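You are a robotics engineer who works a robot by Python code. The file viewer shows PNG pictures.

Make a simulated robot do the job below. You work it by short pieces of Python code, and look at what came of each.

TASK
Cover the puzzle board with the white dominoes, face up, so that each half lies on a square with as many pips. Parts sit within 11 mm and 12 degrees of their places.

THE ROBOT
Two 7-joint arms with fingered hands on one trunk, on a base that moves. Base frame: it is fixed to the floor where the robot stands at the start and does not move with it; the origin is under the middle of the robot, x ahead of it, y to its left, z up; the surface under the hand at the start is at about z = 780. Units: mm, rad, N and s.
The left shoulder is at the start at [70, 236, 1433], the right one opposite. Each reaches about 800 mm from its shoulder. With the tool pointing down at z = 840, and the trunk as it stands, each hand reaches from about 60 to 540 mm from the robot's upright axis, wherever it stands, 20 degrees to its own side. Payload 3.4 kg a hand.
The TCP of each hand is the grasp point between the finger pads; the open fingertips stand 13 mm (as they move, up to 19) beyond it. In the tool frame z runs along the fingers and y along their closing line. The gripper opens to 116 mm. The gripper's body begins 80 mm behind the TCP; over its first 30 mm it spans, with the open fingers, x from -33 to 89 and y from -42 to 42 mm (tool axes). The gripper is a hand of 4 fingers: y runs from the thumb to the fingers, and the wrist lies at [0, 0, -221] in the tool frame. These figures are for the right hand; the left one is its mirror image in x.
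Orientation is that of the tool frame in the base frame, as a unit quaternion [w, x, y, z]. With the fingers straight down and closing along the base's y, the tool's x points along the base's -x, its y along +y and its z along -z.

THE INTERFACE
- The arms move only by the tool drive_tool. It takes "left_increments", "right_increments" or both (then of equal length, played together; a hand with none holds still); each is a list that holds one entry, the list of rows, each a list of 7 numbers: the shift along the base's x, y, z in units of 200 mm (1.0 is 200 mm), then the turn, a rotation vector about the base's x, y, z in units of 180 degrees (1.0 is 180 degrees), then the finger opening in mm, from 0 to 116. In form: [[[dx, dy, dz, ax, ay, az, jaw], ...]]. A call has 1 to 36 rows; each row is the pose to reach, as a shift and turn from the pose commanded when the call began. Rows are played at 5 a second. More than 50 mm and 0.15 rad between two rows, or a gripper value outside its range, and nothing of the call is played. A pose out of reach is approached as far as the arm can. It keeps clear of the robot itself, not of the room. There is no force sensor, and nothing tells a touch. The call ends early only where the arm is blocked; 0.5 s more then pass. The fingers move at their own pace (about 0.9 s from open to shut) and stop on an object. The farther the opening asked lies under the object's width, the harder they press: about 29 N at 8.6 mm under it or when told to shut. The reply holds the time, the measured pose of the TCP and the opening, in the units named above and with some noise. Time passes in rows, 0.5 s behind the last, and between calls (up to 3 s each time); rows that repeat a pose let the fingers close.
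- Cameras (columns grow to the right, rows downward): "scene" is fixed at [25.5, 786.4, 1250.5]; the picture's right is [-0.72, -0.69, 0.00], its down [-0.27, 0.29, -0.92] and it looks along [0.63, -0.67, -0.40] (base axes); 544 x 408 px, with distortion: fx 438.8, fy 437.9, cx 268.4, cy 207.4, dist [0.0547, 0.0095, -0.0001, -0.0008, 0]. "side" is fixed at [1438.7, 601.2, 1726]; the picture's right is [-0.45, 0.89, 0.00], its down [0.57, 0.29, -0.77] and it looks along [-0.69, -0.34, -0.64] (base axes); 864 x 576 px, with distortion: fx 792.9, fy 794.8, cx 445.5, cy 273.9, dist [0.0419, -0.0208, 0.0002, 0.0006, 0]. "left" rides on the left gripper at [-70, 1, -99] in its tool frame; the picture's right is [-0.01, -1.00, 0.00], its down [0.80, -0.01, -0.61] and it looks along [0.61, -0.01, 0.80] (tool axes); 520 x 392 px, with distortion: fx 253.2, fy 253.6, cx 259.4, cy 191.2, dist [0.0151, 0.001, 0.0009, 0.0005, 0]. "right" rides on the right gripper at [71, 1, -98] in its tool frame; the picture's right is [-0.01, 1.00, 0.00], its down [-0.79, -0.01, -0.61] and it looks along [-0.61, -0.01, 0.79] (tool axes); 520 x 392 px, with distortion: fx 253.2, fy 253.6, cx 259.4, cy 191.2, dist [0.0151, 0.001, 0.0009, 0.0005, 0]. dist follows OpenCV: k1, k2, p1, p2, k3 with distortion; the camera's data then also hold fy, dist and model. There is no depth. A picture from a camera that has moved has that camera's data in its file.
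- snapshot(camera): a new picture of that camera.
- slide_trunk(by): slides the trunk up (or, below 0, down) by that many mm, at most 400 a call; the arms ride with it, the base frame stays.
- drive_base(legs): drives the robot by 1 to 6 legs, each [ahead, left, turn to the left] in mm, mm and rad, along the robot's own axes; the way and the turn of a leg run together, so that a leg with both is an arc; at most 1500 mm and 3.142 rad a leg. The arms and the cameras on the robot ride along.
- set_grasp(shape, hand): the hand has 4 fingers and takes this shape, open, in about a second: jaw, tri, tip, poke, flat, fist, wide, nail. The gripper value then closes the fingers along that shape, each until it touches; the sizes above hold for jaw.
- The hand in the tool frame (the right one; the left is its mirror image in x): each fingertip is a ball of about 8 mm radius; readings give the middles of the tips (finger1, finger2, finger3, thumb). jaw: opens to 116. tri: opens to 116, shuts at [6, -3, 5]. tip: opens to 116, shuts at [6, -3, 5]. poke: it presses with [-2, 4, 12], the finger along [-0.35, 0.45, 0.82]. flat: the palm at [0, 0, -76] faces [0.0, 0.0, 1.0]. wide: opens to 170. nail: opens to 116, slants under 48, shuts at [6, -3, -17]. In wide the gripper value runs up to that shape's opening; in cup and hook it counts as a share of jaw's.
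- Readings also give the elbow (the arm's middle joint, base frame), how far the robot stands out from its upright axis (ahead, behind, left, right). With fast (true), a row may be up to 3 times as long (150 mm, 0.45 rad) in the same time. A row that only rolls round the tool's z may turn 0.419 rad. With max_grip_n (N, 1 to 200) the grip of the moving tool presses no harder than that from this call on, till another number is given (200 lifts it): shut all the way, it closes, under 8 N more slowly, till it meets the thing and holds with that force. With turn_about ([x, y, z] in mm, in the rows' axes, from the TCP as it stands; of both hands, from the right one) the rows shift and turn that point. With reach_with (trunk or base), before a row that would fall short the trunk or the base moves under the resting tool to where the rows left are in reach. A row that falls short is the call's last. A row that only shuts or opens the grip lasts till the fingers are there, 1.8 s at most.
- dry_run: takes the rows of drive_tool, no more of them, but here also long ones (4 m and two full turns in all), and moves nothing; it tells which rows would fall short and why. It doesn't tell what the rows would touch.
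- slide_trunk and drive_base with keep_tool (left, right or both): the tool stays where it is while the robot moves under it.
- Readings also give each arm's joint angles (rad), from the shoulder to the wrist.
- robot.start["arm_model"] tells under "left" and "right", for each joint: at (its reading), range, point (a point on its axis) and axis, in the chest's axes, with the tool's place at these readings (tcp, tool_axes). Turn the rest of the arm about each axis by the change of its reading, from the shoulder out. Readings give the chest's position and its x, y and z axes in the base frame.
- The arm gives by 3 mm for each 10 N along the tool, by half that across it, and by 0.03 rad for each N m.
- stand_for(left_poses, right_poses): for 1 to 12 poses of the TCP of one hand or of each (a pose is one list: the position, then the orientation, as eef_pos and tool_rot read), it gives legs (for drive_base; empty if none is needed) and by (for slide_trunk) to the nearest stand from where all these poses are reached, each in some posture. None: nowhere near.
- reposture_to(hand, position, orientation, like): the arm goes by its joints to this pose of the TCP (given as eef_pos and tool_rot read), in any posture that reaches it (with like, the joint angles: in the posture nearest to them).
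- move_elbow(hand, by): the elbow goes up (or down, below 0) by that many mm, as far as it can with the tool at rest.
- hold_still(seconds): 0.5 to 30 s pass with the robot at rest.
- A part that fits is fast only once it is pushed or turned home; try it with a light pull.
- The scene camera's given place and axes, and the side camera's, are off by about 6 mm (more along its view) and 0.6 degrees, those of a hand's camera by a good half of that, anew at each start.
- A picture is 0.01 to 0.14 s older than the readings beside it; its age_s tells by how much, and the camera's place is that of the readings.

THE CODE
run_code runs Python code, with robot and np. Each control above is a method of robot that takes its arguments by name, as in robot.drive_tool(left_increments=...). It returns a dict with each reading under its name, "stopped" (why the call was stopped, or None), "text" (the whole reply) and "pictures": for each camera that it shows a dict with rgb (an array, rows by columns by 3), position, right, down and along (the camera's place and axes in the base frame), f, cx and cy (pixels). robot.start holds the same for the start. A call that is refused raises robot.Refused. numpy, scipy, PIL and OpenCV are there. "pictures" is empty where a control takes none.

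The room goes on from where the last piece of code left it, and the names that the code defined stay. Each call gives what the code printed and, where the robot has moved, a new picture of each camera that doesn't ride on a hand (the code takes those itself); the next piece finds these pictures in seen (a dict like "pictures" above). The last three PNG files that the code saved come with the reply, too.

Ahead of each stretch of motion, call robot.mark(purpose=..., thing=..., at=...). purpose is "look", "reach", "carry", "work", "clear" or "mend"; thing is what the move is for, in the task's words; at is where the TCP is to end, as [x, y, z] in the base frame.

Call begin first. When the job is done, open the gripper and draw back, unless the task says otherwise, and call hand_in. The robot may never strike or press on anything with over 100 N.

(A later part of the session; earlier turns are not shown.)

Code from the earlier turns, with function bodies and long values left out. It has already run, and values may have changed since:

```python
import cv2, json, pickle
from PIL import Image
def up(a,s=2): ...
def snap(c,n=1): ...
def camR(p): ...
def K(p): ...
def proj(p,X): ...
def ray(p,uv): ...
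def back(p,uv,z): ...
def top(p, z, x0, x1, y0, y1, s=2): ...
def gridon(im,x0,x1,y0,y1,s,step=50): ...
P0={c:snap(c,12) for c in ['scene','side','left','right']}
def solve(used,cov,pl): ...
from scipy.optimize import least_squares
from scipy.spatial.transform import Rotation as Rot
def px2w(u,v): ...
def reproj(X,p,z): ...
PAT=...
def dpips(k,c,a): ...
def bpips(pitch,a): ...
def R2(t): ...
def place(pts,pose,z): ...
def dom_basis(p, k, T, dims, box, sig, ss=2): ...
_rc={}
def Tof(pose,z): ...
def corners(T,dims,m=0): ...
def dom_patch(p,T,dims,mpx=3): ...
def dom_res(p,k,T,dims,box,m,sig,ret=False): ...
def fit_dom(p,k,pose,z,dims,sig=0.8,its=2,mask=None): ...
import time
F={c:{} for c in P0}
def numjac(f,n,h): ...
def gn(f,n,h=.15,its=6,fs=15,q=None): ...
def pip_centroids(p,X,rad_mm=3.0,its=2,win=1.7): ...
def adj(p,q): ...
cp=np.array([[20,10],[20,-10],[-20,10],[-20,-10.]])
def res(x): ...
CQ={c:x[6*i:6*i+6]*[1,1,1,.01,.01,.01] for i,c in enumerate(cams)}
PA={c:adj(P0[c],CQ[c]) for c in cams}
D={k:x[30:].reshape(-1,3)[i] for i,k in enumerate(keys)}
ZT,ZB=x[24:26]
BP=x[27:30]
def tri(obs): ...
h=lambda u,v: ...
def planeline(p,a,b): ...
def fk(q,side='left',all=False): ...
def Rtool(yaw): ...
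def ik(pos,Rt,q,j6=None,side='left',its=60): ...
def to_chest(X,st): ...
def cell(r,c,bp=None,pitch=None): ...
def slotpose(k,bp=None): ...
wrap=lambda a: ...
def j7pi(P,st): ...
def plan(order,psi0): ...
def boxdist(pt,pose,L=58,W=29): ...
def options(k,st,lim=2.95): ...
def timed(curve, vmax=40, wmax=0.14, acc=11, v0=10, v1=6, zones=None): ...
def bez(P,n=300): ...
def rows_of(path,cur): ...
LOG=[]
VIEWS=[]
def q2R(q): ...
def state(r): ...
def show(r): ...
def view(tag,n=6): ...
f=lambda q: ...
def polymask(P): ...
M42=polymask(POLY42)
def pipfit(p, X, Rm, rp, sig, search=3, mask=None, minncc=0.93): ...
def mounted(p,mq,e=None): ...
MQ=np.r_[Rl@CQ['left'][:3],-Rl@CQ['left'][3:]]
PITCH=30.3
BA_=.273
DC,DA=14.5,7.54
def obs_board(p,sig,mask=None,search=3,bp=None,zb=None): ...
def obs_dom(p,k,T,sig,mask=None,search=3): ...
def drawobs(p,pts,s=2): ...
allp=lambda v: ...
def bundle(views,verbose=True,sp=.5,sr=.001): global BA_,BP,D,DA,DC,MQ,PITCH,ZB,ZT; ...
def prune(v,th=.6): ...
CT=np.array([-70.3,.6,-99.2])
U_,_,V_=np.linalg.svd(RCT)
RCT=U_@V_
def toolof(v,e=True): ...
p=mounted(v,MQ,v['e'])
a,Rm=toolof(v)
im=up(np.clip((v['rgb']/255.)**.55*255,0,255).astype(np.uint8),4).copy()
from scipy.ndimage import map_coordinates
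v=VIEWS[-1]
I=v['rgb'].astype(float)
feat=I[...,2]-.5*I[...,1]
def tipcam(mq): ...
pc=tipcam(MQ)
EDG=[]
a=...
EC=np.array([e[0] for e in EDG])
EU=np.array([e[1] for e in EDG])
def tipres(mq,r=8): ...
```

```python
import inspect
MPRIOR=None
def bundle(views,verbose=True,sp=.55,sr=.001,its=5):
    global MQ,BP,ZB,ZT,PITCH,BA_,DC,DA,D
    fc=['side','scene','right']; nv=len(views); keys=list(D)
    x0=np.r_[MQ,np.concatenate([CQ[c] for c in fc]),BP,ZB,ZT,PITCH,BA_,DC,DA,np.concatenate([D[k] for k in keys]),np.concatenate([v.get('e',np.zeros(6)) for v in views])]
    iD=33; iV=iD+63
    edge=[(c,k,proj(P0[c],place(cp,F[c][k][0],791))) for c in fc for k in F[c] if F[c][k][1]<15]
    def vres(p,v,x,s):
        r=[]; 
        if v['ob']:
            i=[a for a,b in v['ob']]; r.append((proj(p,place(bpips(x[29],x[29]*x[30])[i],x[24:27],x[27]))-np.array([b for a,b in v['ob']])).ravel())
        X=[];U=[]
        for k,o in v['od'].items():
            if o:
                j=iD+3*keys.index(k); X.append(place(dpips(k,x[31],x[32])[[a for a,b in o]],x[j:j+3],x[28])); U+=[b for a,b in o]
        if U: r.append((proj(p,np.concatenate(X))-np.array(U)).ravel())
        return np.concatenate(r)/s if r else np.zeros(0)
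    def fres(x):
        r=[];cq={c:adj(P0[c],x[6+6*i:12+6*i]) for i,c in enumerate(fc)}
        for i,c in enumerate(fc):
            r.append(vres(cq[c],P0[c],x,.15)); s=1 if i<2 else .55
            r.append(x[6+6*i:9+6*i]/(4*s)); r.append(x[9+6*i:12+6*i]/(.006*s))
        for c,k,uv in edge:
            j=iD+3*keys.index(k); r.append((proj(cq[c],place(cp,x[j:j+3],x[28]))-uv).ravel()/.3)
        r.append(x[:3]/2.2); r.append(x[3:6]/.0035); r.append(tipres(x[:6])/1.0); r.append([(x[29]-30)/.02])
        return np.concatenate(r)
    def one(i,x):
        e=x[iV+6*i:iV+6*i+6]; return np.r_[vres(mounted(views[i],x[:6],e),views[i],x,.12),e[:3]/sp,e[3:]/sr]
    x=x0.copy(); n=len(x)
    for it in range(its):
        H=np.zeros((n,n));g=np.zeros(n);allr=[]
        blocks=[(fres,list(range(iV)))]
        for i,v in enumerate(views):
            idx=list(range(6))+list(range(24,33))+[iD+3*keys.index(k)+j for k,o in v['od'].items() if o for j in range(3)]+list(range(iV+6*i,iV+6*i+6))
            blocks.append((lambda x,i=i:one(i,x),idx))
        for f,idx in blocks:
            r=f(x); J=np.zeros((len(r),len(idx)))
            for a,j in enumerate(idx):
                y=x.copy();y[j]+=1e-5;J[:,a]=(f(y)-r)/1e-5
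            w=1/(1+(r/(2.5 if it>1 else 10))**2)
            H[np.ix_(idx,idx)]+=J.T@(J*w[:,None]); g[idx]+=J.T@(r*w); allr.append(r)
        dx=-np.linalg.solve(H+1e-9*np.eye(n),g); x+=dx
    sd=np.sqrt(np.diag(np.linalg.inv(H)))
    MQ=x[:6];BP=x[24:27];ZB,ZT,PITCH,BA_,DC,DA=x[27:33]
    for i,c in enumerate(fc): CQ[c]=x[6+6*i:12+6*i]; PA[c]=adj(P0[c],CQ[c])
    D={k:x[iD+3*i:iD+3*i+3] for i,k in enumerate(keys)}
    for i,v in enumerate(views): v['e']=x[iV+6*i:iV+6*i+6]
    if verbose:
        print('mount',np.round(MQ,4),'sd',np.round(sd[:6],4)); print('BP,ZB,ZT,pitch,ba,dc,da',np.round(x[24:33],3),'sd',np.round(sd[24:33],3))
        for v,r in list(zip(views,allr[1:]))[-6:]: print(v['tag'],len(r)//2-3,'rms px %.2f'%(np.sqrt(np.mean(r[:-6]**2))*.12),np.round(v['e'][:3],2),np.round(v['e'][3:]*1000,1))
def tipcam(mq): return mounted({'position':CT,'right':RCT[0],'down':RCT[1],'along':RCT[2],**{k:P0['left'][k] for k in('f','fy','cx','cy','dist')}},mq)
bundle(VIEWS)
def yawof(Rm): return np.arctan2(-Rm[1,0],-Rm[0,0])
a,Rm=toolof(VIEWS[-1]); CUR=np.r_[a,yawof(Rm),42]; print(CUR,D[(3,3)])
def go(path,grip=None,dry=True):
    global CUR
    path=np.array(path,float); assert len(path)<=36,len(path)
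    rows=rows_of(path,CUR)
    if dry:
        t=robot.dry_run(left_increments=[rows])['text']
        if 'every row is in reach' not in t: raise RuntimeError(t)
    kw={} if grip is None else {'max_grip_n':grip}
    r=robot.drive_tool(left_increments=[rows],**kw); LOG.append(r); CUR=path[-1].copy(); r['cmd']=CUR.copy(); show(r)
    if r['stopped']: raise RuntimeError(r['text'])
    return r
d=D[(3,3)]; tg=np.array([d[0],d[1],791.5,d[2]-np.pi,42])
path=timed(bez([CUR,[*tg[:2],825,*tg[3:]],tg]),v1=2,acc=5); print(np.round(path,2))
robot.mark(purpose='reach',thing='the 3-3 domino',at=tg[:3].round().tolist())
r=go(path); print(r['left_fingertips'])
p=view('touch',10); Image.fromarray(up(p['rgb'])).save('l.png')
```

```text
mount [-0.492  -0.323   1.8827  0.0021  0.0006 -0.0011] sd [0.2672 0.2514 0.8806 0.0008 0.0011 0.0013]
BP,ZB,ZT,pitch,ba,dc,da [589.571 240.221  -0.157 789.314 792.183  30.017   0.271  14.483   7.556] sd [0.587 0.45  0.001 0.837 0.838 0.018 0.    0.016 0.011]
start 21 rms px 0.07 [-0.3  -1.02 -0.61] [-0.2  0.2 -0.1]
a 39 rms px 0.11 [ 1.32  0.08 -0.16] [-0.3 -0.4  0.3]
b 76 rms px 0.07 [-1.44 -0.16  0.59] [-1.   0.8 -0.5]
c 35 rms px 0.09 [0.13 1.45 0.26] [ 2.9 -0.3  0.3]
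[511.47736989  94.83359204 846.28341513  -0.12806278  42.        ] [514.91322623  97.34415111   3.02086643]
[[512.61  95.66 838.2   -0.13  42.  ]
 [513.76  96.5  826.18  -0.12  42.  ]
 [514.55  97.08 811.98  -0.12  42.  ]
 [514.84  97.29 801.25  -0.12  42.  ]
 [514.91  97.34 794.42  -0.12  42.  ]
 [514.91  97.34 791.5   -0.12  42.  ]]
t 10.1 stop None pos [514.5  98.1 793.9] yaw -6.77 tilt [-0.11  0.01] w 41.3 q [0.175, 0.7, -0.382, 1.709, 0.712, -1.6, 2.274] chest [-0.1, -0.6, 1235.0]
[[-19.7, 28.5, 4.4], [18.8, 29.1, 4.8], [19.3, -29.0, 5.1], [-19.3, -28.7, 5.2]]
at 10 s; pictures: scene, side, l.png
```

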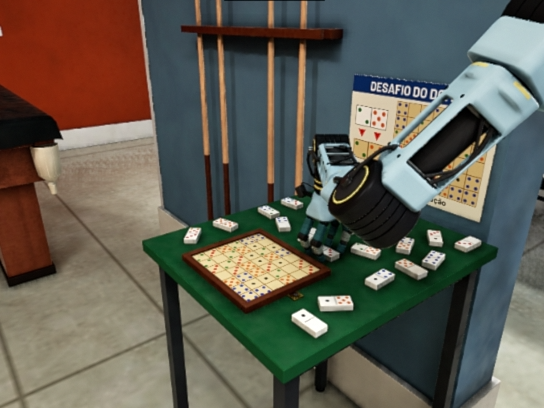

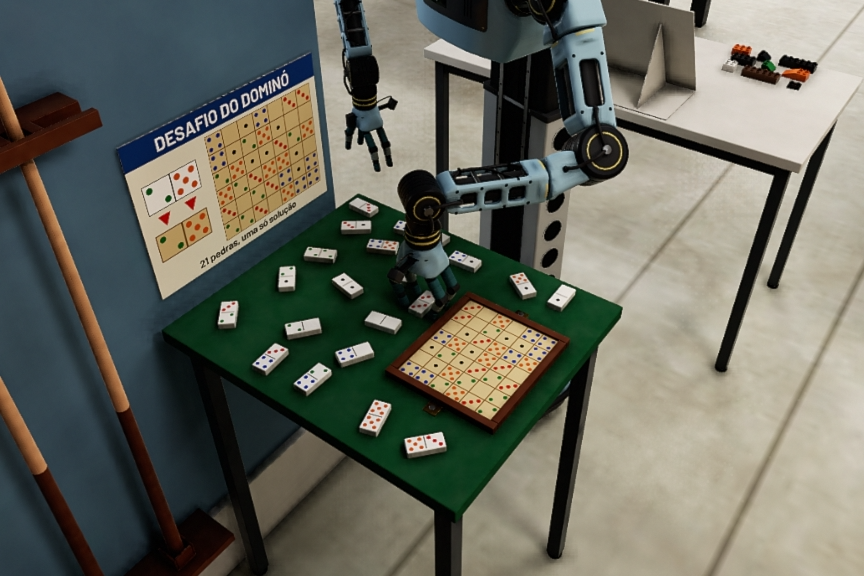

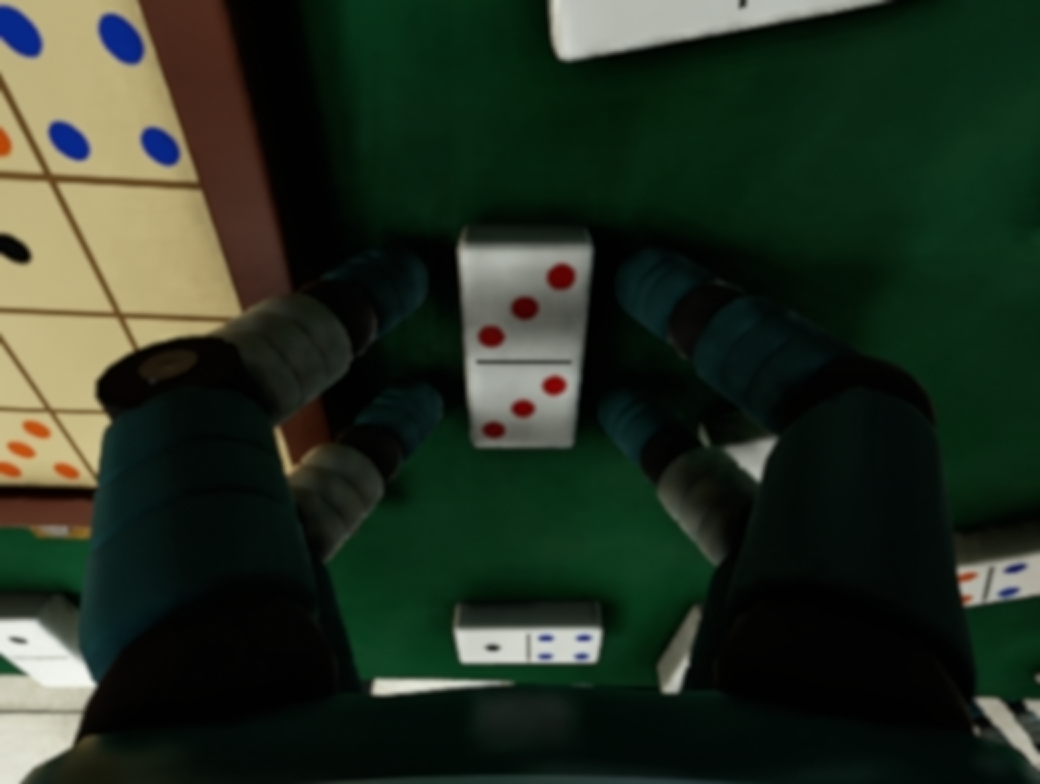

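```python
ONTABLE=set(D)
def observe(v,mask,sr=6,board=True):
    p=mounted(v,MQ)
    v['ob']=obs_board(p,1.15,mask,sr) if board else []; v['od']={k:obs_dom(p,k,Tof(D[k],ZT),1.15,mask,sr) for k in ONTABLE}
    refine(v,1.5); p=mounted(v,MQ,v['e'])
    v['ob']=obs_board(p,1.15,mask,1) if board else []; v['od']={k:obs_dom(p,k,Tof(D[k],ZT),1.15,mask,1) for k in ONTABLE}
    return refine(v,.8)
def refine(v,th):
    X=[place(bpips(PITCH,PITCH*BA_),BP,ZB)[i] for i,c in v['ob']]+[place(dpips(k,DC,DA),D[k],ZT)[i] for k,o in v['od'].items() for i,c in o]
    U=allp(v)
    if not U: v['e']=np.zeros(6); return 0,0
    X=np.array(X);U=np.array(U)
    rr=least_squares(lambda e:np.r_[(proj(mounted(v,MQ,e*[1,1,1,1e-3,1e-3,1e-3]),X)-U).ravel()/.15,e[:3]/.7,e[3:]/1.2],np.zeros(6),loss='cauchy',f_scale=5)
    v['e']=rr.x*[1,1,1,1e-3,1e-3,1e-3]; prune(v,th)
    return len(allp(v)),np.median(np.abs(rr.fun[:-6]))*.15
v=VIEWS[-1]; print(observe(v,M42)); bundle(VIEWS)
a,Rm=toolof(v); print('tool',a,np.degrees(yawof(Rm)),Rm[:2,2],'ZT',ZT,'ZB',ZB)
p=mounted(v,MQ,v['e']); print('cam above domino top',p['position'][2]-ZT)
# profiles for width, length and height
def prof(p,A,B,n=200,off=None):
    g=p['rgb'].astype(float).mean(2); o=[]
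    for e in ([np.zeros(3)] if off is None else off):
        X=np.linspace(A,B,n)+e; uv=proj(p,X); o.append(map_coordinates(g,[uv[:,1],uv[:,0]],order=3))
    return np.mean(o,0)
T=Tof(D[(3,3)],ZT); w=lambda x:T[0]@np.array(x,float)+T[1]
print('across',np.round(prof(p,w([-3,-17,0]),w([-3,17,0]),69,[T[0]@[t,0,0] for t in(-.5,0,.5)])))
print('near end down',np.round(prof(p,w([-29,0,3]),w([-29,0,-16]),39,[T[0]@[0,t,0] for t in range(-8,9)])))
print('far end',np.round(prof(p,w([26,0,0]),w([33,0,0]),15,[T[0]@[0,t,0] for t in range(-8,9)])))
T=Tof(D[(1,4)],ZT)
print('1-4 side down',np.round(prof(p,w([0,14,3]),w([0,14,-16]),39,[T[0]@[t,0,0] for t in range(-20,21)])))
Image.fromarray(up(np.clip((v['rgb'][90:350,150:370]/255.)**.55*255,0,255).astype(np.uint8),5)).save('b.png')
```

```text
(17, np.float64(0.10511470007698166))
mount [-0.4207 -0.2991  1.7805  0.002   0.0013 -0.001 ] sd [0.2626 0.2466 0.8745 0.0007 0.001  0.0012]
BP,ZB,ZT,pitch,ba,dc,da [589.236 240.289  -0.157 789.566 792.482  30.011   0.271  14.485   7.553] sd [0.566 0.407 0.001 0.817 0.818 0.018 0.    0.015 0.01 ]
start 21 rms px 0.07 [-0.52 -0.95 -0.36] [-0.4  0.4 -0.1]
a 39 rms px 0.11 [ 0.99  0.22 -0.09] [-0.9 -0.4  0.4]
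b 76 rms px 0.07 [-1.86  0.03  0.67] [-1.6  0.9 -0.4]
c 35 rms px 0.09 [-0.27  1.66  0.39] [ 2.2 -0.   0.5]
touch 17 rms px 0.13 [ 0.77 -0.37 -0.45] [ 1.1 -1.1 -0.5]
tool [514.40558777  97.9459364  793.62202899] -6.7764463373292525 [-0.00083105  0.0021607 ] ZT 792.481655135508 ZB 789.5663134358441
cam above domino top 98.67029242694662
across [ 12.  11.  12.  11.  13.  29.  63.  98. 122. 134. 138. 138. 138. 139. 140. 140. 139. 138. 136. 135. 135. 136. 137. 137. 136. 136. 137. 138. 139. 140. 140. 140. 141.
 141. 141. 140. 140. 140. 140. 140. 140. 140. 140. 139. 139. 139. 138. 137. 136. 135. 134. 134. 134. 134. 134. 132. 130. 127. 124. 117. 104.  79.  46.  15.   1.   1.
   1.   1.   1.]
near end down [142. 134. 124. 115. 105.  96.  86.  75.  63.  53.  44.  37.  33.  30.  28.  27.  26.  25.  24.  24.  23.  22.  20.  19.  18.  16.  15.  13.  11.   9.   7.   6.   5.
   5.   5.   5.   5.   5.   5.]
far end [101. 104. 104.  96.  80.  58.  38.  24.  18.  17.  17.  18.  18.  18.  19.]
1-4 side down [181. 185. 192. 197. 197. 188. 172. 147. 119.  90.  67.  52.  43.  39.  37.  36.  34.  33.  32.  30.  29.  28.  26.  24.  22.  20.  18.  15.  12.   9.   8.   7.   8.
   9.  10.  10.  11.  12.  12.]
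at 10 s; pictures: b.png
```

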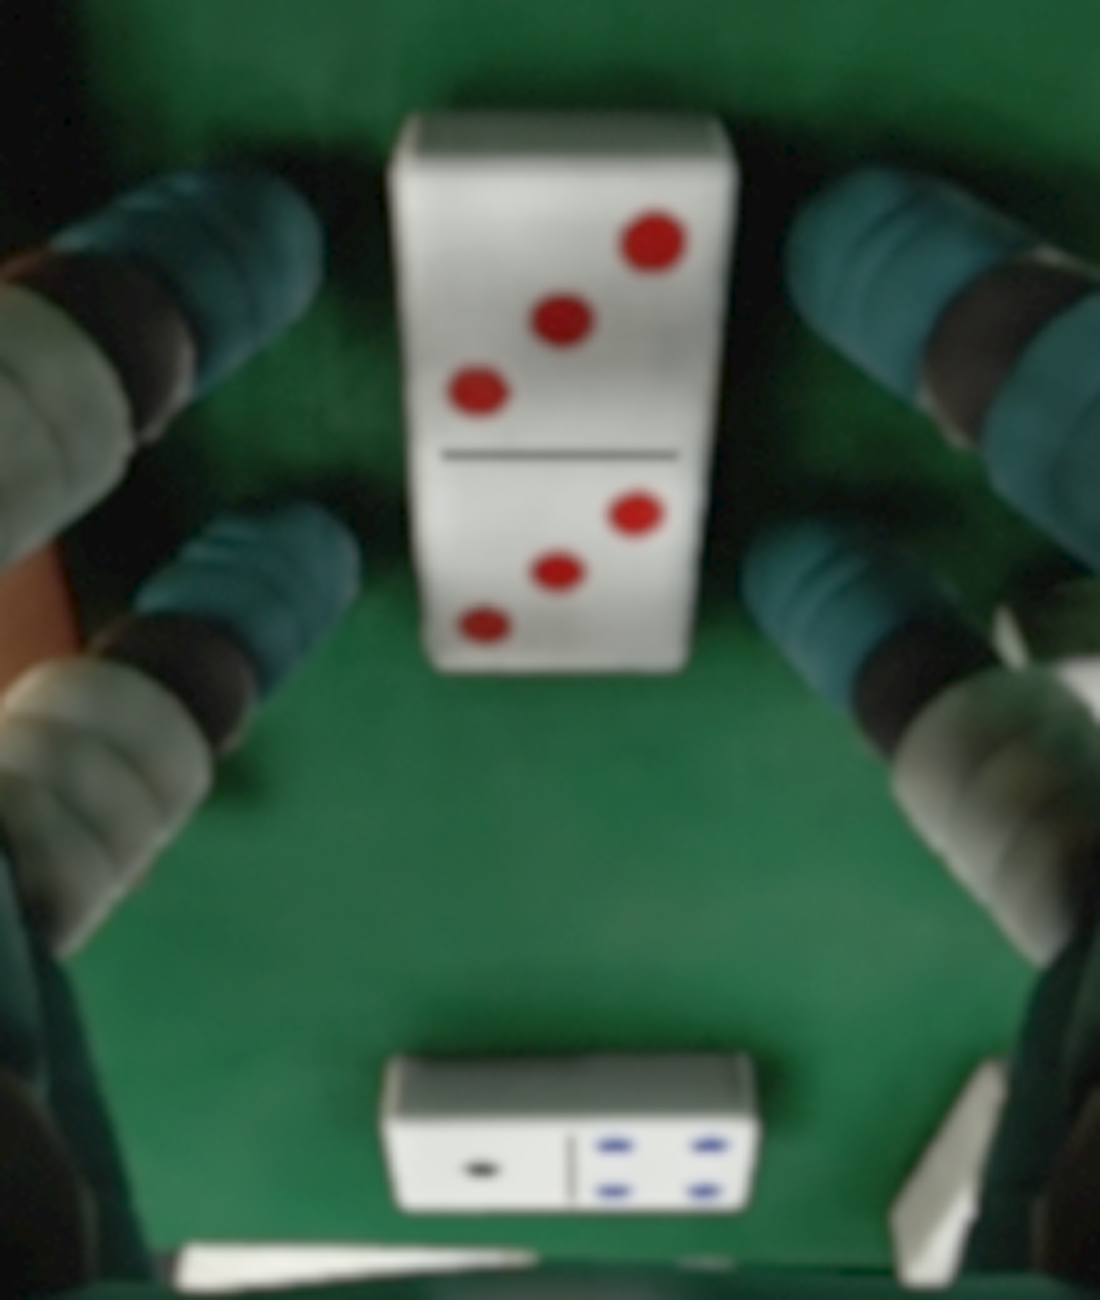

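```python
dims=[58,28,12,14.5,7.56,2.88]
c0=CUR.copy(); g=c0.copy(); g[2]=798.8
g2=g.copy(); g2[4]=34; g3=g.copy(); g3[4]=0
g1=g.copy(); g1[4]=38
r=go([g1,g2,g2,g3],grip=8); print(r['left_fingertips'])
v=view('grip33',10); Image.fromarray(up(np.clip((v['rgb']/255.)**.6*255,0,255).astype(np.uint8),3)).save('l.png')
```

```text
t 12.0 stop None pos [514.2  99.3 798.5] yaw -6.88 tilt [-0.11  0.12] w 26.5 q [0.175, 0.705, -0.377, 1.724, 0.716, -1.616, 2.279] chest [1.0, -0.4, 1235.7]
[[-19.1, 19.2, 4.2], [19.4, 20.0, 4.1], [18.4, -20.2, 4.7], [-19.1, -20.6, 3.8]]
at 12 s; pictures: scene, side, l.png
```

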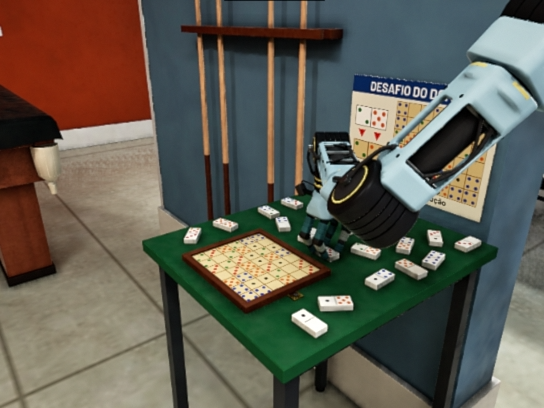

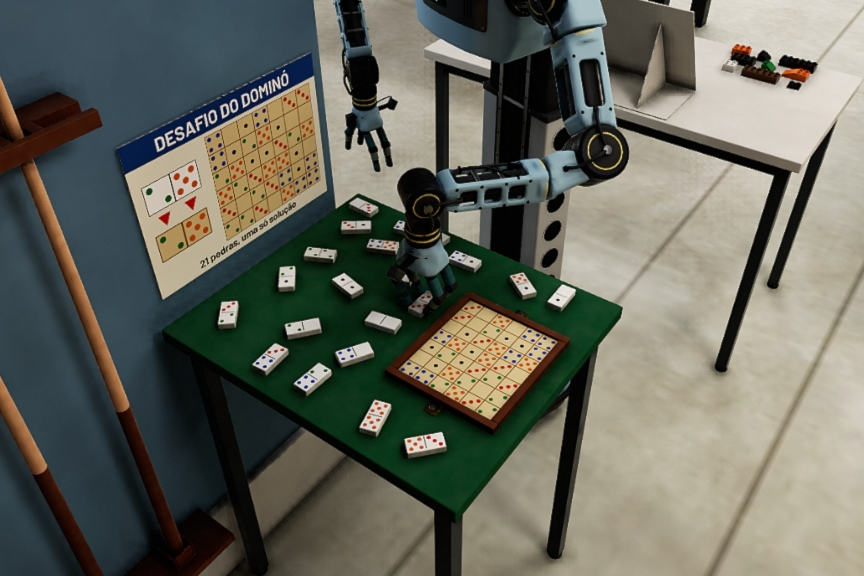

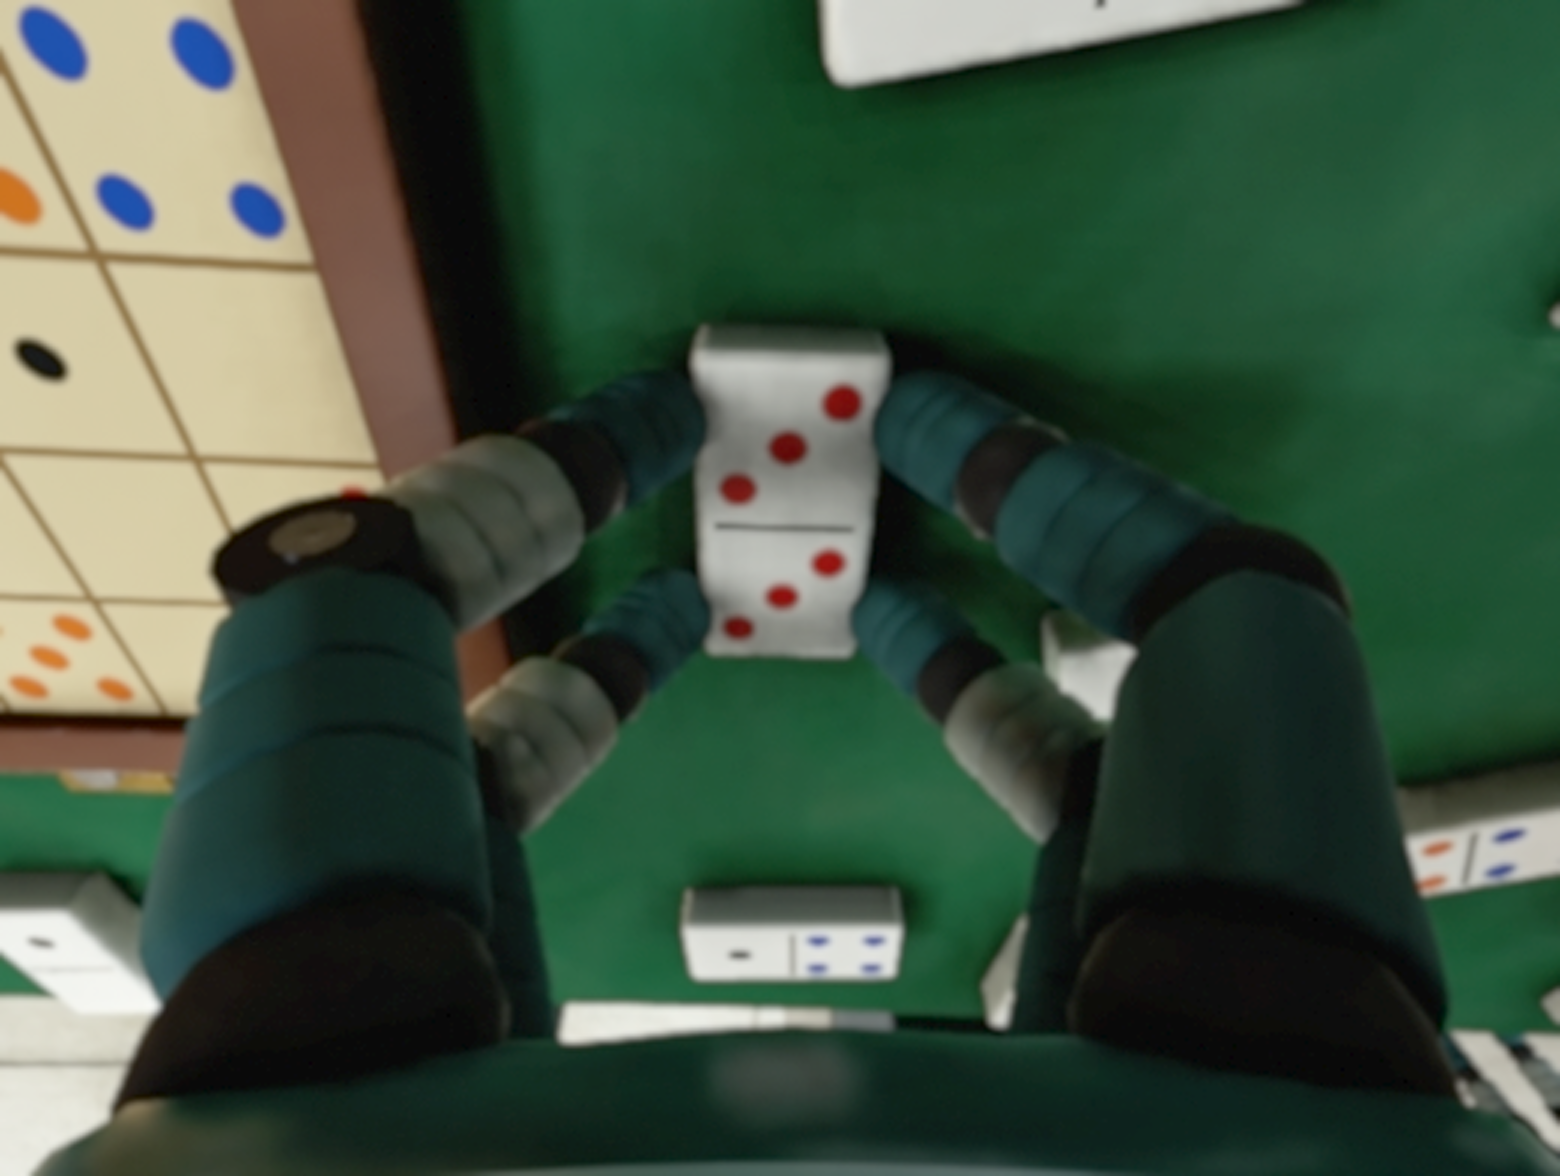

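```python
POLY0=np.array([(0,1176),(75,1150),(115,1110),(160,1000),(138,950),(160,860),(195,700),(215,620),(228,600),(208,565),(250,520),(330,495),(385,490),(470,435),(520,425),(560,400),(640,365),(690,372),(710,410),(706,450),(680,475),(628,510),(587,545),(530,595),(462,635),(470,705),(520,660),(555,650),(600,610),(650,568),(695,568),(714,600),(710,635),(650,695),(620,725),(580,790),(528,835),(555,1030),(1015,1030),(1040,845),(990,790),(940,730),(915,695),(852,640),(850,600),(880,574),(920,578),(970,625),(1010,658),(1050,675),(1100,720),(1115,680),(1135,645),(1060,610),(1000,550),(955,510),(900,480),(872,440),(880,385),(920,365),(960,378),(1020,410),(1070,438),(1130,455),(1230,515),(1300,530),(1352,590),(1358,640),(1400,770),(1445,970),(1455,1070),(1550,1176)])*2/3
M0=cv2.erode(polymask(POLY0).astype(np.uint8),np.ones((3,3),np.uint8))>0
# "hand frame": z up, x toward the camera side, origin TCP
FL=np.diag([-1.,1,-1])
def handcam(v):
    p=tipcam(MQ); q=dict(p); q['rgb']=v['rgb']; q['position']=FL@p['position']
    for k in('right','down','along'): q[k]=FL@p[k]
    return q
def T6(q): return (Rot.from_rotvec([q[3],q[4],0]).as_matrix()@Rot.from_euler('z',q[5]).as_matrix(),np.array(q[:3]))
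def polyin(p,X,box):
    m=np.zeros((box[3]-box[1],box[2]-box[0]),np.uint8); c=proj(p,X)-box[:2]
    cv2.fillConvexPoly(m,cv2.convexHull(np.round(c*16).astype(np.int32)),1,shift=4); return m>0
def photo(p,k,T,box,m,sig,lit,ret=False):
    Bs=dom_basis(p,k,T,dims,box,sig)[m]; n=Bs.shape[1]
    ink=Bs[:,1:n-2]; white=Bs[:,0]-ink[:,:-1].sum(1)-.75*ink[:,-1]
    A=np.c_[white[:,None]*lit,ink,Bs[:,n-2:],np.ones(len(Bs))]
    I=p['rgb'][box[1]:box[3],box[0]:box[2]][m].astype(float)
    co=np.linalg.solve(A.T@A+1e-2*np.eye(A.shape[1]),A.T@I)
    return (A@co-I).ravel()
def fit6(p,k,q0,mask,prior,sig=1.15,outer=False,rounds=3,q=None):
    # prior: sigmas of x,y,z,rx,ry,rz about q0
    sc=np.array([1,1,1,.03,.03,.03]); q0=np.array(q0,float); q=q0.copy() if q is None else np.array(q,float); prior=np.array(prior,float)
    for rd in range(rounds):
        T=T6(q); box,m=dom_patch(p,T,dims,3)
        if box is None: return q,99,np.ones(6)*99
        if not outer:
            X=np.array([[sx*27.3,sy*12.6,0] for sx in(1,-1) for sy in(1,-1)]); o=(p['position']-T[1])@T[0]
            Xs=[X]
            if abs(o[0])>45: Xs.append([[np.sign(o[0])*29,sy*11.5,-6] for sy in(1,-1)])
            if abs(o[1])>45: Xs.append([[sx*26,np.sign(o[1])*14,-4] for sx in(1,-1)])
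            m=polyin(p,np.concatenate(Xs)@T[0].T+T[1],box)
        m=m&mask[box[1]:box[3],box[0]:box[2]]
        if m.sum()<100: return q,99,np.ones(6)*99
        V,U=np.nonzero(m); U=(U-U.mean())/U.std(); V=(V-V.mean())/V.std()
        lit=np.stack([U*0+1,U,V,U*U,V*V,U*V,V**3,U*U*V,U*V*V,V**4],1)
        sg=sig*(2 if rd==0 and rounds>2 else 1); pp=p
        if sg!=sig: pp=dict(p); pp['rgb']=cv2.GaussianBlur(p['rgb'],(0,0),np.sqrt(sg**2-sig**2))
        for it in range(4):
            r=photo(pp,k,T6(q),box,m,sg,lit); J=np.stack([(photo(pp,k,T6(q+e*sc),box,m,sg,lit)-r)/.05 for e in np.eye(6)*.05],1)
            w=1/np.sqrt(1+(r/8)**2)/(np.mean(r**2)*60)
            H=J.T@(J*w[:,None])+np.diag((sc/prior)**2); dq=-np.linalg.solve(H,J.T@(r*w)+(q-q0)*sc/prior**2)
            q=q+dq*sc
            if np.abs(dq).max()<.02: break
    return q,np.sqrt(np.mean(r**2)),np.sqrt(np.diag(np.linalg.inv(H)))*sc
DEG=np.array([1,1,1,57.3,57.3,57.3])
t0=time.time()
for v,mk in((VIEWS[-2],M42),(VIEWS[-1],M0)):
    q,e,sd=fit6(handcam(v),(3,3),[0,0,-4,0,0,np.pi],mk,[3,3,3,.05,.05,.1]); print(v['tag'],np.round(q*DEG,2),round(e,1),np.round(sd*DEG,2))
print(time.time()-t0)
v=VIEWS[-1]; ONTABLE.discard((3,3)); print(observe(v,M0)); a,Rm=toolof(v); print(a,np.degrees(yawof(Rm)),CUR)
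# rim: profiles in the board's frame
Tb=Tof(BP,ZB); wb=lambda x:Tb[0]@np.array(x,float)+Tb[1]
def edge_at(v,A,B,offs,ch=None):
    p=mounted(v,MQ,v['e']) if 'tag' in v else v
    g=prof(p,wb(A),wb(B),121,[Tb[0]@o for o in offs]); return g
for v in VIEWS[2:]:
    g=edge_at(v,[-30,-80,0],[-30,-110,0],[[t,0,0] for t in range(-8,9)]); print(v['tag'],np.round(mounted(v,MQ,v['e'])['position']-Tb[1])@Tb[0],'right rim',np.round(g[::2]))
    g=edge_at(v,[-95,15,0],[-125,15,0],[[0,t,0] for t in range(-8,9)]); print(v['tag'],'near rim',np.round(g[::2]))
```

```text
touch [  0.86  -0.4   -0.24  -0.09  -2.84 180.21] 13.0 [0.3  0.07 0.47 0.69 0.46 0.26]
grip33 [  1.16  -0.29  -3.98  -0.94  -2.58 178.81] 12.6 [0.34 0.08 0.54 0.85 0.55 0.29]
5.5953662395477295
(10, np.float64(0.05269750065802726))
[514.19281633  97.80032429 797.78668259] -6.8059906237568075 [514.91322623  97.34415111 798.8         -0.12072622   0.        ]
b [  14.17795966 -153.67168074  354.        ] right rim [170. 170. 169. 168. 167. 166. 164. 162. 160. 157. 155. 153. 151. 149. 146. 142. 136. 127. 115. 100.  83.  68.  55.  46.  42.  41.  41.  42.  42.  43.  42.  42.  42.
  42.  41.  41.  40.  40.  40.  40.  39.  39.  38.  37.  35.  31.  27.  22.  16.  11.   6.   3.   2.   1.   1.   1.   2.   2.   2.   2.   3.]
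b near rim [182. 181. 180. 179. 178. 177. 176. 174. 172. 170. 167. 164. 161. 157. 152. 146. 138. 127. 115. 100.  84.  68.  54.  44.  39.  39.  42.  46.  49.  52.  54.  55.  56.
  57.  57.  58.  58.  59.  59.  60.  60.  61.  61.  61.  60.  60.  59.  58.  56.  54.  52.  50.  48.  47.  45.  44.  43.  42.  42.  42.  42.]
c [  15.00948202 -152.52775305  155.        ] right rim [161. 161. 160. 159. 158. 157. 155. 153. 151. 149. 147. 144. 140. 138. 136. 133. 124. 104.  76.  55.  49.  50.  52.  52.  53.  53.  53.  53.  53.  53.  53.  53.  53.
  52.  52.  52.  52.  52.  51.  49.  47.  44.  40.  33.  25.  15.   7.   4.   3.   2.   2.   2.   2.   1.   1.   1.   1.   1.   1.   1.   1.]
c near rim [179. 177. 176. 174. 173. 171. 170. 169. 167. 166. 164. 161. 157. 153. 148. 141. 132. 120. 104.  84.  63.  42.  24.  12.   8.   8.  13.  20.  27.  33.  38.  42.  44.
  45.  45.  45.  45.  45.  45.  45.  45.  46.  46.  47.  48.  48.  49.  50.  50.  51.  51.  52.  53.  54.  54.  52.  49.  44.  39.  35.  32.]
touch [  17.50404912 -149.09596998  102.        ] right rim [153. 152. 151. 151. 150. 149. 149. 147. 145. 144. 142. 139. 137. 135. 133. 119.  87.  52.  43.  46.  47.  47.  48.  48.  48.  48.  48.  48.  48.  48.  48.  49.  49.
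  49.  49.  48.  48.  47.  46.  43.  37.  27.  16.   8.   5.   4.   4.   4.   3.   3.   2.   2.   2.   2.   2.   2.   3.   3.   3.   3.   3.]
touch near rim [ 0.  0.  0.  0.  0.  0.  0.  0.  0.  0.  0.  0.  0.  0.  0.  0.  0.  0.  0.  0.  0.  0.  0.  0.  0.  0.  0.  0.  0.  0.  0.  0.  0.  0.  0.  0.  0.  0.  0.  0.  0.  0.
  0.  0.  0.  0.  0.  0.  0.  0.  0.  3.  3.  3.  3.  7.  7.  7. 10. 10.  9.]
grip33 [  17.50404912 -149.09596998  106.        ] right rim [156. 155. 154. 154. 153. 152. 150. 148. 145. 143. 141. 139. 137. 136. 135. 125.  97.  61.  46.  48.  50.  50.  51.  51.  52.  52.  52.  52.  52.  52.  53.  53.  53.
  53.  53.  52.  52.  52.  51.  49.  44.  35.  24.  13.   5.   3.   3.   2.   2.   2.   2.   1.   1.   1.   1.   1.   1.   1.   1.   1.   1.]
grip33 near rim [ 0.  0.  0.  0.  0.  0.  0.  0.  0.  0.  0.  0.  0.  0.  0.  0.  0.  0.  0.  0.  0.  0.  0.  0.  0.  0.  0.  0.  0.  0.  0.  0.  0.  0.  0.  0.  0.  0.  0.  3.  3.  3.
  6.  6.  6.  6.  9.  9.  9.  9. 13. 13. 13. 16. 16. 16. 16. 20. 20. 19. 18.]
at 12 s; pictures: none, as the robot has not moved
```

```python
LINE=[.5,11.2]
def dom_basis(p,k,T,dims,box,sig,ss=2):
    L,W,H,c,a,rp=dims
    u0,v0,u1,v1=box
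    key=(p['f'],box,ss)
    if key not in _rc:
        us=u0+(np.arange((u1-u0)*ss)+.5)/ss-.5; vs=v0+(np.arange((v1-v0)*ss)+.5)/ss-.5
        U,V=np.meshgrid(us,vs)
        n=cv2.undistortPoints(np.stack([U,V],-1).reshape(-1,1,2),K(p),np.array(p['dist'])).reshape(U.shape+(2,))
        if len(_rc)>100:_rc.clear()
        _rc[key]=np.concatenate([n,np.ones(U.shape+(1,))],-1).astype(np.float32)
    n=_rc[key]
    Rm,t=T
    M=(camR(p)@Rm).astype(np.float32); d=n@M; o=((p['position']-t)@Rm).tolist()
    def gr(f):
        gy,gx=np.gradient(f); return gx,gy
    def soft(f,g): return np.clip(f/g+.5,0,1)
    tt=-o[2]/d[...,2]; x=o[0]+tt*d[...,0]; y=o[1]+tt*d[...,1]
    xg=gr(x);yg=gr(y); gx=np.hypot(*xg)+1e-9; gy=np.hypot(*yg)+1e-9
    out=[soft(L/2-np.abs(x),gx)*soft(W/2-np.abs(y),gy)]
    for s,nn in((-1,k[0]),(1,k[1])):
        if nn:
            dd=np.min([np.hypot(x-float(s*c+a*i),y-float(a*j)) for i,j in PAT[nn]],0)
            out.append(soft(rp-dd,np.hypot(*gr(dd))+1e-6)*(dd<rp*1.8))
    out.append((soft(LINE[0]-x,gx)+soft(LINE[0]+x,gx)-1)*soft(LINE[1]-np.abs(y),gy))
    for ax,h,hh in((0,L/2,W/2),(1,W/2,L/2)):
        if abs(o[ax])>h+3:
            s=float(np.sign(o[ax])); tt=(s*h-o[ax])/d[...,ax]
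            w=o[1-ax]+tt*d[...,1-ax]; z=o[2]+tt*d[...,2]
            out.append(soft(hh-np.abs(w),np.hypot(*gr(w))+1e-9)*soft(H/2-np.abs(z+H/2),np.hypot(*gr(z))+1e-9)*(tt>0))
        else: out.append(np.zeros_like(x))
    out=np.stack(out,-1).astype(np.float32)
    out=cv2.GaussianBlur(out,(0,0),sig*ss)
    return out.reshape(v1-v0,ss,u1-u0,ss,-1).mean((1,3)).astype(float)
v=VIEWS[-2]; p=mounted(v,MQ,v['e']); k=(3,3); T=Tof(D[k],ZT)
box,m=dom_patch(p,T,dims,3)
m=polyin(p,np.array([[sx*27.3,sy*12.6,0] for sx in(1,-1) for sy in(1,-1)]+[[-29,sy*11.5,-6] for sy in(1,-1)])@T[0].T+T[1],box)
V,U=np.nonzero(m); U=(U-U.mean())/U.std(); V=(V-V.mean())/V.std(); lit=np.stack([U*0+1,U,V,U*U,V*V,U*V,V**3,U*U*V,U*V*V,V**4],1)
def f(q):
    global dims,LINE
    dims=[58+q[0],28,12,14.5+q[1]*.3,7.56+q[2]*.3,2.88+q[3]*.3]; LINE=[.5,11.2+q[4]]
    return photo(p,k,Tof(D[k]+q[6:9]*[1,1,.03],ZT),box,m,1.15+q[5]*.2,lit)
q,e=gn(f,9,h=.05,fs=8); f(q); print(np.round(q,2),e,dims,LINE)
r_=f(q).reshape(-1,3); im=np.zeros(m.shape+(3,));im[m]=r_*4; Image.fromarray(up(np.clip(im+128,0,255).astype(np.uint8),6)).save('a.png')
```

```text
[-1.38 -0.04 -0.31  0.15 -0.65  3.19  0.06 -0.03 -0.  ] 11.87606310592851 [np.float64(56.61873845378009), 28, 12, np.float64(14.489435853848072), np.float64(7.466302538826626), np.float64(2.9248458841138825)] [0.5, np.float64(10.552784720612717)]
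at 12 s; pictures: a.png
```

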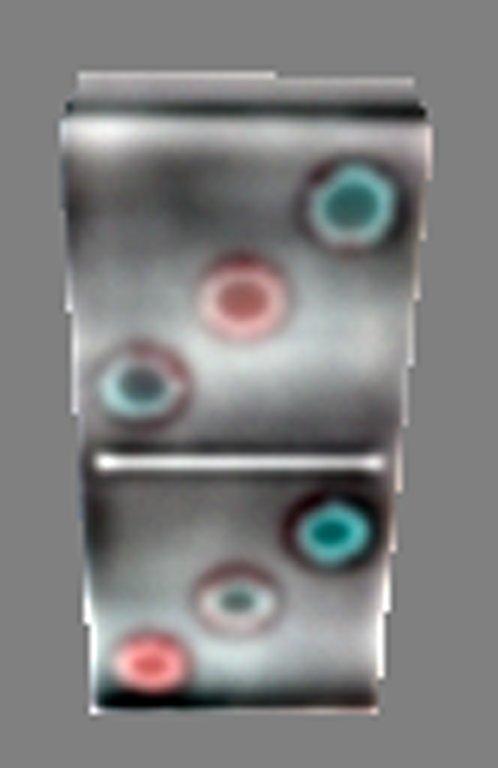

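```python
dims=[58,28,12,14.5,7.56,2.88];LINE=[.5,11.2]
def gray(p):
    if '_g' not in p: p['_g']=p['rgb'].astype(np.float32)@np.array([.25,.55,.2],np.float32)
    return p['_g']
def edgept(p,T,X,tang,nrm,half,kind,mask,rng=3.5,minc=12):
    # X in the domino's frame; averages along tang (+-half mm); kind: -1 dark outward, +1 bright outward, 0 either, 2 ridge
    Rm,t=T; Wd=lambda a:np.asarray(a,float)@Rm.T+t; X=np.array(X,float);tang=np.array(tang,float)
    P=proj(p,Wd(X+np.outer(np.linspace(-half,half,7),tang))); uv=P[3]; e=proj(p,Wd(X+tang))-uv; e/=np.linalg.norm(e); n=np.array([-e[1],e[0]])
    if n@(proj(p,Wd(X+np.array(nrm)))-uv)<0: n=-n
    s=np.arange(-rng-2,rng+2.01,.1); Q=P[:,None,:]+s[None,:,None]*n
    if Q[...,0].min()<1 or Q[...,1].min()<1 or Q[...,0].max()>p['rgb'].shape[1]-2 or Q[...,1].max()>p['rgb'].shape[0]-2: return None
    if mask is not None:
        mid=np.abs(s)<2.5
        if not mask[np.round(Q[:,mid,1]).astype(int),np.round(Q[:,mid,0]).astype(int)].all(): return None
    if '_s' not in p:
        from scipy.ndimage import spline_filter
        p['_s']=spline_filter(gray(p).astype(float))
    g=map_coordinates(p['_s'],[Q[...,1],Q[...,0]],order=3,prefilter=False).mean(0)
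    from scipy.ndimage import gaussian_filter1d as gf
    if kind==2: d=gf(g,7,order=2,mode='nearest')*400
    else:
        d=gf(g,4,order=1,mode='nearest')*10*3; d=np.abs(d) if kind==0 else d*kind
    ins=np.nonzero(np.abs(s)<=rng)[0]; j=ins[np.argmax(d[ins])]
    if j in(ins[0],ins[-1]) or d[j]<minc: return None
    o=s[j]+.05*(d[j-1]-d[j+1])/(d[j-1]-2*d[j]+d[j+1])
    return uv+o*n,n,d[j]
EO=dict(line=0,lend=11.2,far=29,side=14,ntop=29,nbot=-11.5)
def feats(p,k,T,mask,rng=3.5,sil=True,sr=3):
    # rows: (name, X, uv, normal, sigma)
    out=[]; o=(p['position']-T[1])@T[0]; s=np.sign(o[0])
    for i,c in obs_dom(p,k,T,1.15,mask,sr):
        X=np.r_[dpips(k,DC,DA)[i],0]; out+=[('pip',X,c,np.array([1.,0]),.1),('pip',X,c,np.array([0,1.]),.1)]
    def add(nm,X,tang,nrm,half,kind,sg,**kw):
        e=edgept(p,T,X,tang,nrm,half,kind,mask,kw.pop('rng',rng),**kw)
        if e is not None: out.append((nm,np.array(X,float),e[0],e[1],sg))
    for y in(-7.5,-2.5,2.5,7.5): add('line',[0,y,0],[0,1,0],[1,0,0],2,2,.12)
    for sy in(-1,1): add('lend',[0,sy*EO['lend'],0],[1,0,0],[0,sy,0],.15,1,.3,rng=min(rng,2),minc=8)
    for y in(-7,0,7):
        if abs(o[0])>45: add('ntop',[s*EO['ntop'],y,0],[0,1,0],[s,0,0],2.5,-1,.4)
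    if sil:
        for y in(-6,0,6): add('far',[-s*EO['far'],y,0],[0,1,0],[-s,0,0],2.5,-1,.3,minc=25)
        for sy in(-1,1):
            for x in(s*26,s*5,0,-s*5,-s*9): add('side',[x,sy*EO['side'],0],[1,0,0],[0,sy,0],1.5,-1,.3,minc=25)
    return out
def fres_(p,T,fs):
    X=np.array([f[1] for f in fs])@T[0].T+T[1]; return ((proj(p,X)-np.array([f[2] for f in fs]))*np.array([f[3] for f in fs])).sum(1)
v=VIEWS[-2]; p=mounted(v,MQ,v['e']); T=Tof(D[(3,3)],ZT)
fs=feats(p,(3,3),T,M42); r_=fres_(p,T,fs)
for f_,a in zip(fs,r_):
    print(f_[0],f_[1],round(a,2),end='; ')
v=VIEWS[-3]; p=mounted(v,MQ,v['e'])
fs=feats(p,(3,3),T,M42); r_=fres_(p,T,fs);print()
for f_,a in zip(fs,r_):
    print(f_[0],f_[1],round(a,2),end='; ')
```

```text
pip [-6.93234843 -7.55303136  0.        ] 0.1; pip [-6.93234843 -7.55303136  0.        ] 0.23; pip [-14.48537978   0.           0.        ] 0.03; pip [-14.48537978   0.           0.        ] -0.05; pip [-22.03841114   7.55303136   0.        ] 0.01; pip [-22.03841114   7.55303136   0.        ] -0.08; pip [22.03841114 -7.55303136  0.        ] 0.04; pip [22.03841114 -7.55303136  0.        ] 0.02; pip [14.48537978  0.          0.        ] -0.07; pip [14.48537978  0.          0.        ] -0.11; pip [6.93234843 7.55303136 0.        ] -0.08; pip [6.93234843 7.55303136 0.        ] -0.07; line [ 0.  -7.5  0. ] -0.11; line [ 0.  -2.5  0. ] -0.03; line [0.  2.5 0. ] 0.06; line [0.  7.5 0. ] 0.14; lend [  0.  -11.2   0. ] -0.17; lend [ 0.  11.2  0. ] -0.17; ntop [-29.  -7.   0.] -0.39; ntop [-29.   0.   0.] -0.73; ntop [-29.   7.   0.] -0.69; far [29. -6.  0.] 0.66; far [29.  0.  0.] 0.79; far [29.  6.  0.] 0.96; side [-26. -14.   0.] 0.01; side [ -5. -14.   0.] -0.02; side [  0. -14.   0.] -0.09; side [  5. -14.   0.] -0.09; side [  9. -14.   0.] -0.21; side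 [-26.  14.   0.] 0.73; side [-5. 14.  0.] 0.14; side [ 0. 14.  0.] 0.34; side [ 5. 14.  0.] 0.27; side [ 9. 14.  0.] 0.47; 
pip [-6.93234843 -7.55303136  0.        ] 0.0; pip [-6.93234843 -7.55303136  0.        ] 0.05; pip [-14.48537978   0.           0.        ] 0.02; pip [-14.48537978   0.           0.        ] -0.02; pip [-22.03841114   7.55303136   0.        ] -0.0; pip [-22.03841114   7.55303136   0.        ] -0.16; pip [22.03841114 -7.55303136  0.        ] -0.04; pip [22.03841114 -7.55303136  0.        ] -0.01; pip [14.48537978  0.          0.        ] -0.03; pip [14.48537978  0.          0.        ] 0.02; pip [6.93234843 7.55303136 0.        ] -0.11; pip [6.93234843 7.55303136 0.        ] -0.05; line [ 0.  -7.5  0. ] -0.15; line [ 0.  -2.5  0. ] -0.13; line [0.  2.5 0. ] -0.1; line [0.  7.5 0. ] -0.06; lend [  0.  -11.2   0. ] -0.31; lend [ 0.  11.2  0. ] 0.07; ntop [-29.  -7.   0.] -0.22; ntop [-29.   0.   0.] -0.36; ntop [-29.   7.   0.] -0.34; far [29. -6.  0.] 0.43; far [29.  0.  0.] 0.47; far [29.  6.  0.] 0.47; side [-26. -14.   0.] -0.34; side [ -5. -14.   0.] -0.51; side [  0. -14.   0.] -0.25; side [  5. -14.   0.] -0.37; side [  9. -14.   0.] -0.01; side [-26.  14.   0.] -0.19; side [-5. 14.  0.] -0.21; side [ 0. 14.  0.] -0.16; side [ 5. 14.  0.] -0.13; side [ 9. 14.  0.] -0.22;
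at 12 s; pictures: none, as the robot has not moved
```

```python
EO.update(ntop=29.27,far=28.45,side=13.95,lend=11.3)
def fitf(p,k,q0,mask,prior,q=None,sil=True,first=5,verbose=False):
    q0=np.array(q0,float); q=q0.copy() if q is None else np.array(q,float); prior=np.array(prior,float)
    for rng,sr in((first,int(first)+1),(2.5,2),(1.5,1)):
        fs=feats(p,k,T6(q),mask,rng,sil,sr)
        if len(fs)<3: return q,None,fs
        sg=np.array([f[4] for f in fs])
        rr=least_squares(lambda x:np.r_[fres_(p,T6(x/DEG),fs)/sg,(x/DEG-q0)/prior],q*DEG,loss='soft_l1' if rng>2 else 'cauchy',f_scale=2.)
        q=rr.x/DEG
    sd=np.sqrt(np.diag(np.linalg.inv(rr.jac.T@rr.jac)))
    if verbose:
        from collections import Counter
        print('   fit',k,np.round(q*DEG,2),'sd',np.round(sd,2),dict(Counter(f[0] for f in fs)),'rms %.1f'%np.sqrt(np.mean(rr.fun[:-6]**2)))
    return q,sd,fs
for v,mk in((VIEWS[-2],M42),(VIEWS[-1],M0)):
    q,sd,fs=fitf(handcam(v),(3,3),[0,0,-3,0,0,np.pi],mk,[3,3,3,.03,.03,.1],verbose=True)
HQ=q
def arc(a,b,zc,jaw=None,up=14,dn=14,n=400):
    # rise, cross at zc, come down; smooth
    a=np.array(a,float);b=np.array(b,float); t=np.linspace(0,1,n)
    sm=lambda x:(lambda y:y*y*(3-2*y))(np.clip(x,0,1))
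    u=sm((t-.12)/.76); C=a+(b-a)*u[:,None]
    C[:,2]=zc+(a[2]-zc)*(1-np.clip(t/.36,0,1))**2+(b[2]-zc)*(1-np.clip((1-t)/.36,0,1))**2
    C[:,4]=a[4]+(b[4]-a[4])*sm((t-.15)/.4) if jaw is None else jaw
    return C
def tool_for(target,hq,psi_near):
    # hand yaw and xy that put the held domino on target (x,y,yaw)
    psi=target[2]-hq[5]; psi=psi_near+wrap(psi-psi_near)
    return np.r_[target[:2]-R2(psi)@hq[:2],psi]
sp=slotpose((3,3)); sp[2]=np.radians(171)+wrap(2*(sp[2]-np.radians(171)))/2
t=tool_for(sp,HQ,np.radians(-9)); print(sp,t)
tg=np.r_[t[:2],818,t[2],0]
path=timed(arc(CUR,tg,834,jaw=0),v0=7,acc=8,v1=4); print(np.round(path,1))
robot.mark(purpose='carry',thing='the 3-3 domino',at=[round(t[0]),round(t[1]),808])
r=go(path); print(r['left_fingertips'])
v=view('hover33',10); Image.fromarray(up(np.clip((v['rgb']/255.)**.7*255,0,255).astype(np.uint8),3)).save('l.png')
q,sd,fs=fitf(handcam(v),(3,3),HQ,M0,[2,2,2,.03,.03,.05],verbose=True)
print(observe(v,M0)); a,Rm=toolof(v); print(a,np.degrees(yawof(Rm)),CUR)
```

```text
fit (3, 3) [  0.25  -0.43  -1.07  -0.06  -0.15 179.88] sd [0.14 0.02 0.22 0.37 0.22 0.08] {'pip': 12, 'line': 4, 'lend': 2, 'ntop': 3, 'far': 3, 'side': 10} rms 0.8
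   fit (3, 3) [  0.64  -0.29  -4.8   -0.54  -0.46 178.65] sd [0.17 0.02 0.27 0.37 0.26 0.1 ] {'pip': 12, 'line': 4, 'lend': 2, 'ntop': 3, 'far': 3, 'side': 6} rms 0.9
[503.41076553 177.90237871   2.98474771] [502.81433889 178.27181666  -0.13306489]
[[514.9  97.3 807.7  -0.1   0. ]
 [514.8  98.4 824.4  -0.1   0. ]
 [511.6 119.3 834.   -0.1   0. ]
 [507.3 148.1 834.   -0.1   0. ]
 [504.1 169.8 833.1  -0.1   0. ]
 [502.8 178.3 824.2  -0.1   0. ]
 [502.8 178.3 818.   -0.1   0. ]]
t 13.9 stop None pos [502.3 179.4 818.7] yaw -7.68 tilt [0.01 0.11] w 26.6 q [-0.101, 0.92, -0.133, 1.878, 0.878, -1.555, 2.199] chest [1.6, -1.4, 1233.8]
[[-19.1, 19.2, 4.2], [19.0, 19.8, 4.4], [18.4, -20.2, 4.7], [-19.1, -20.6, 3.8]]
   fit (3, 3) [  0.59  -0.29  -5.11  -0.67  -0.44 178.73] sd [0.22 0.03 0.34 0.38 0.32 0.09] {'pip': 12, 'line': 4, 'lend': 2, 'ntop': 3, 'far': 3, 'side': 4} rms 1.3
(29, np.float64(0.07445821541100273))
[501.73429216 179.20932949 818.11965693] -7.697490305350812 [502.81433889 178.27181666 818.          -0.13306489   0.        ]
at 14 s; pictures: scene, side, l.png
```

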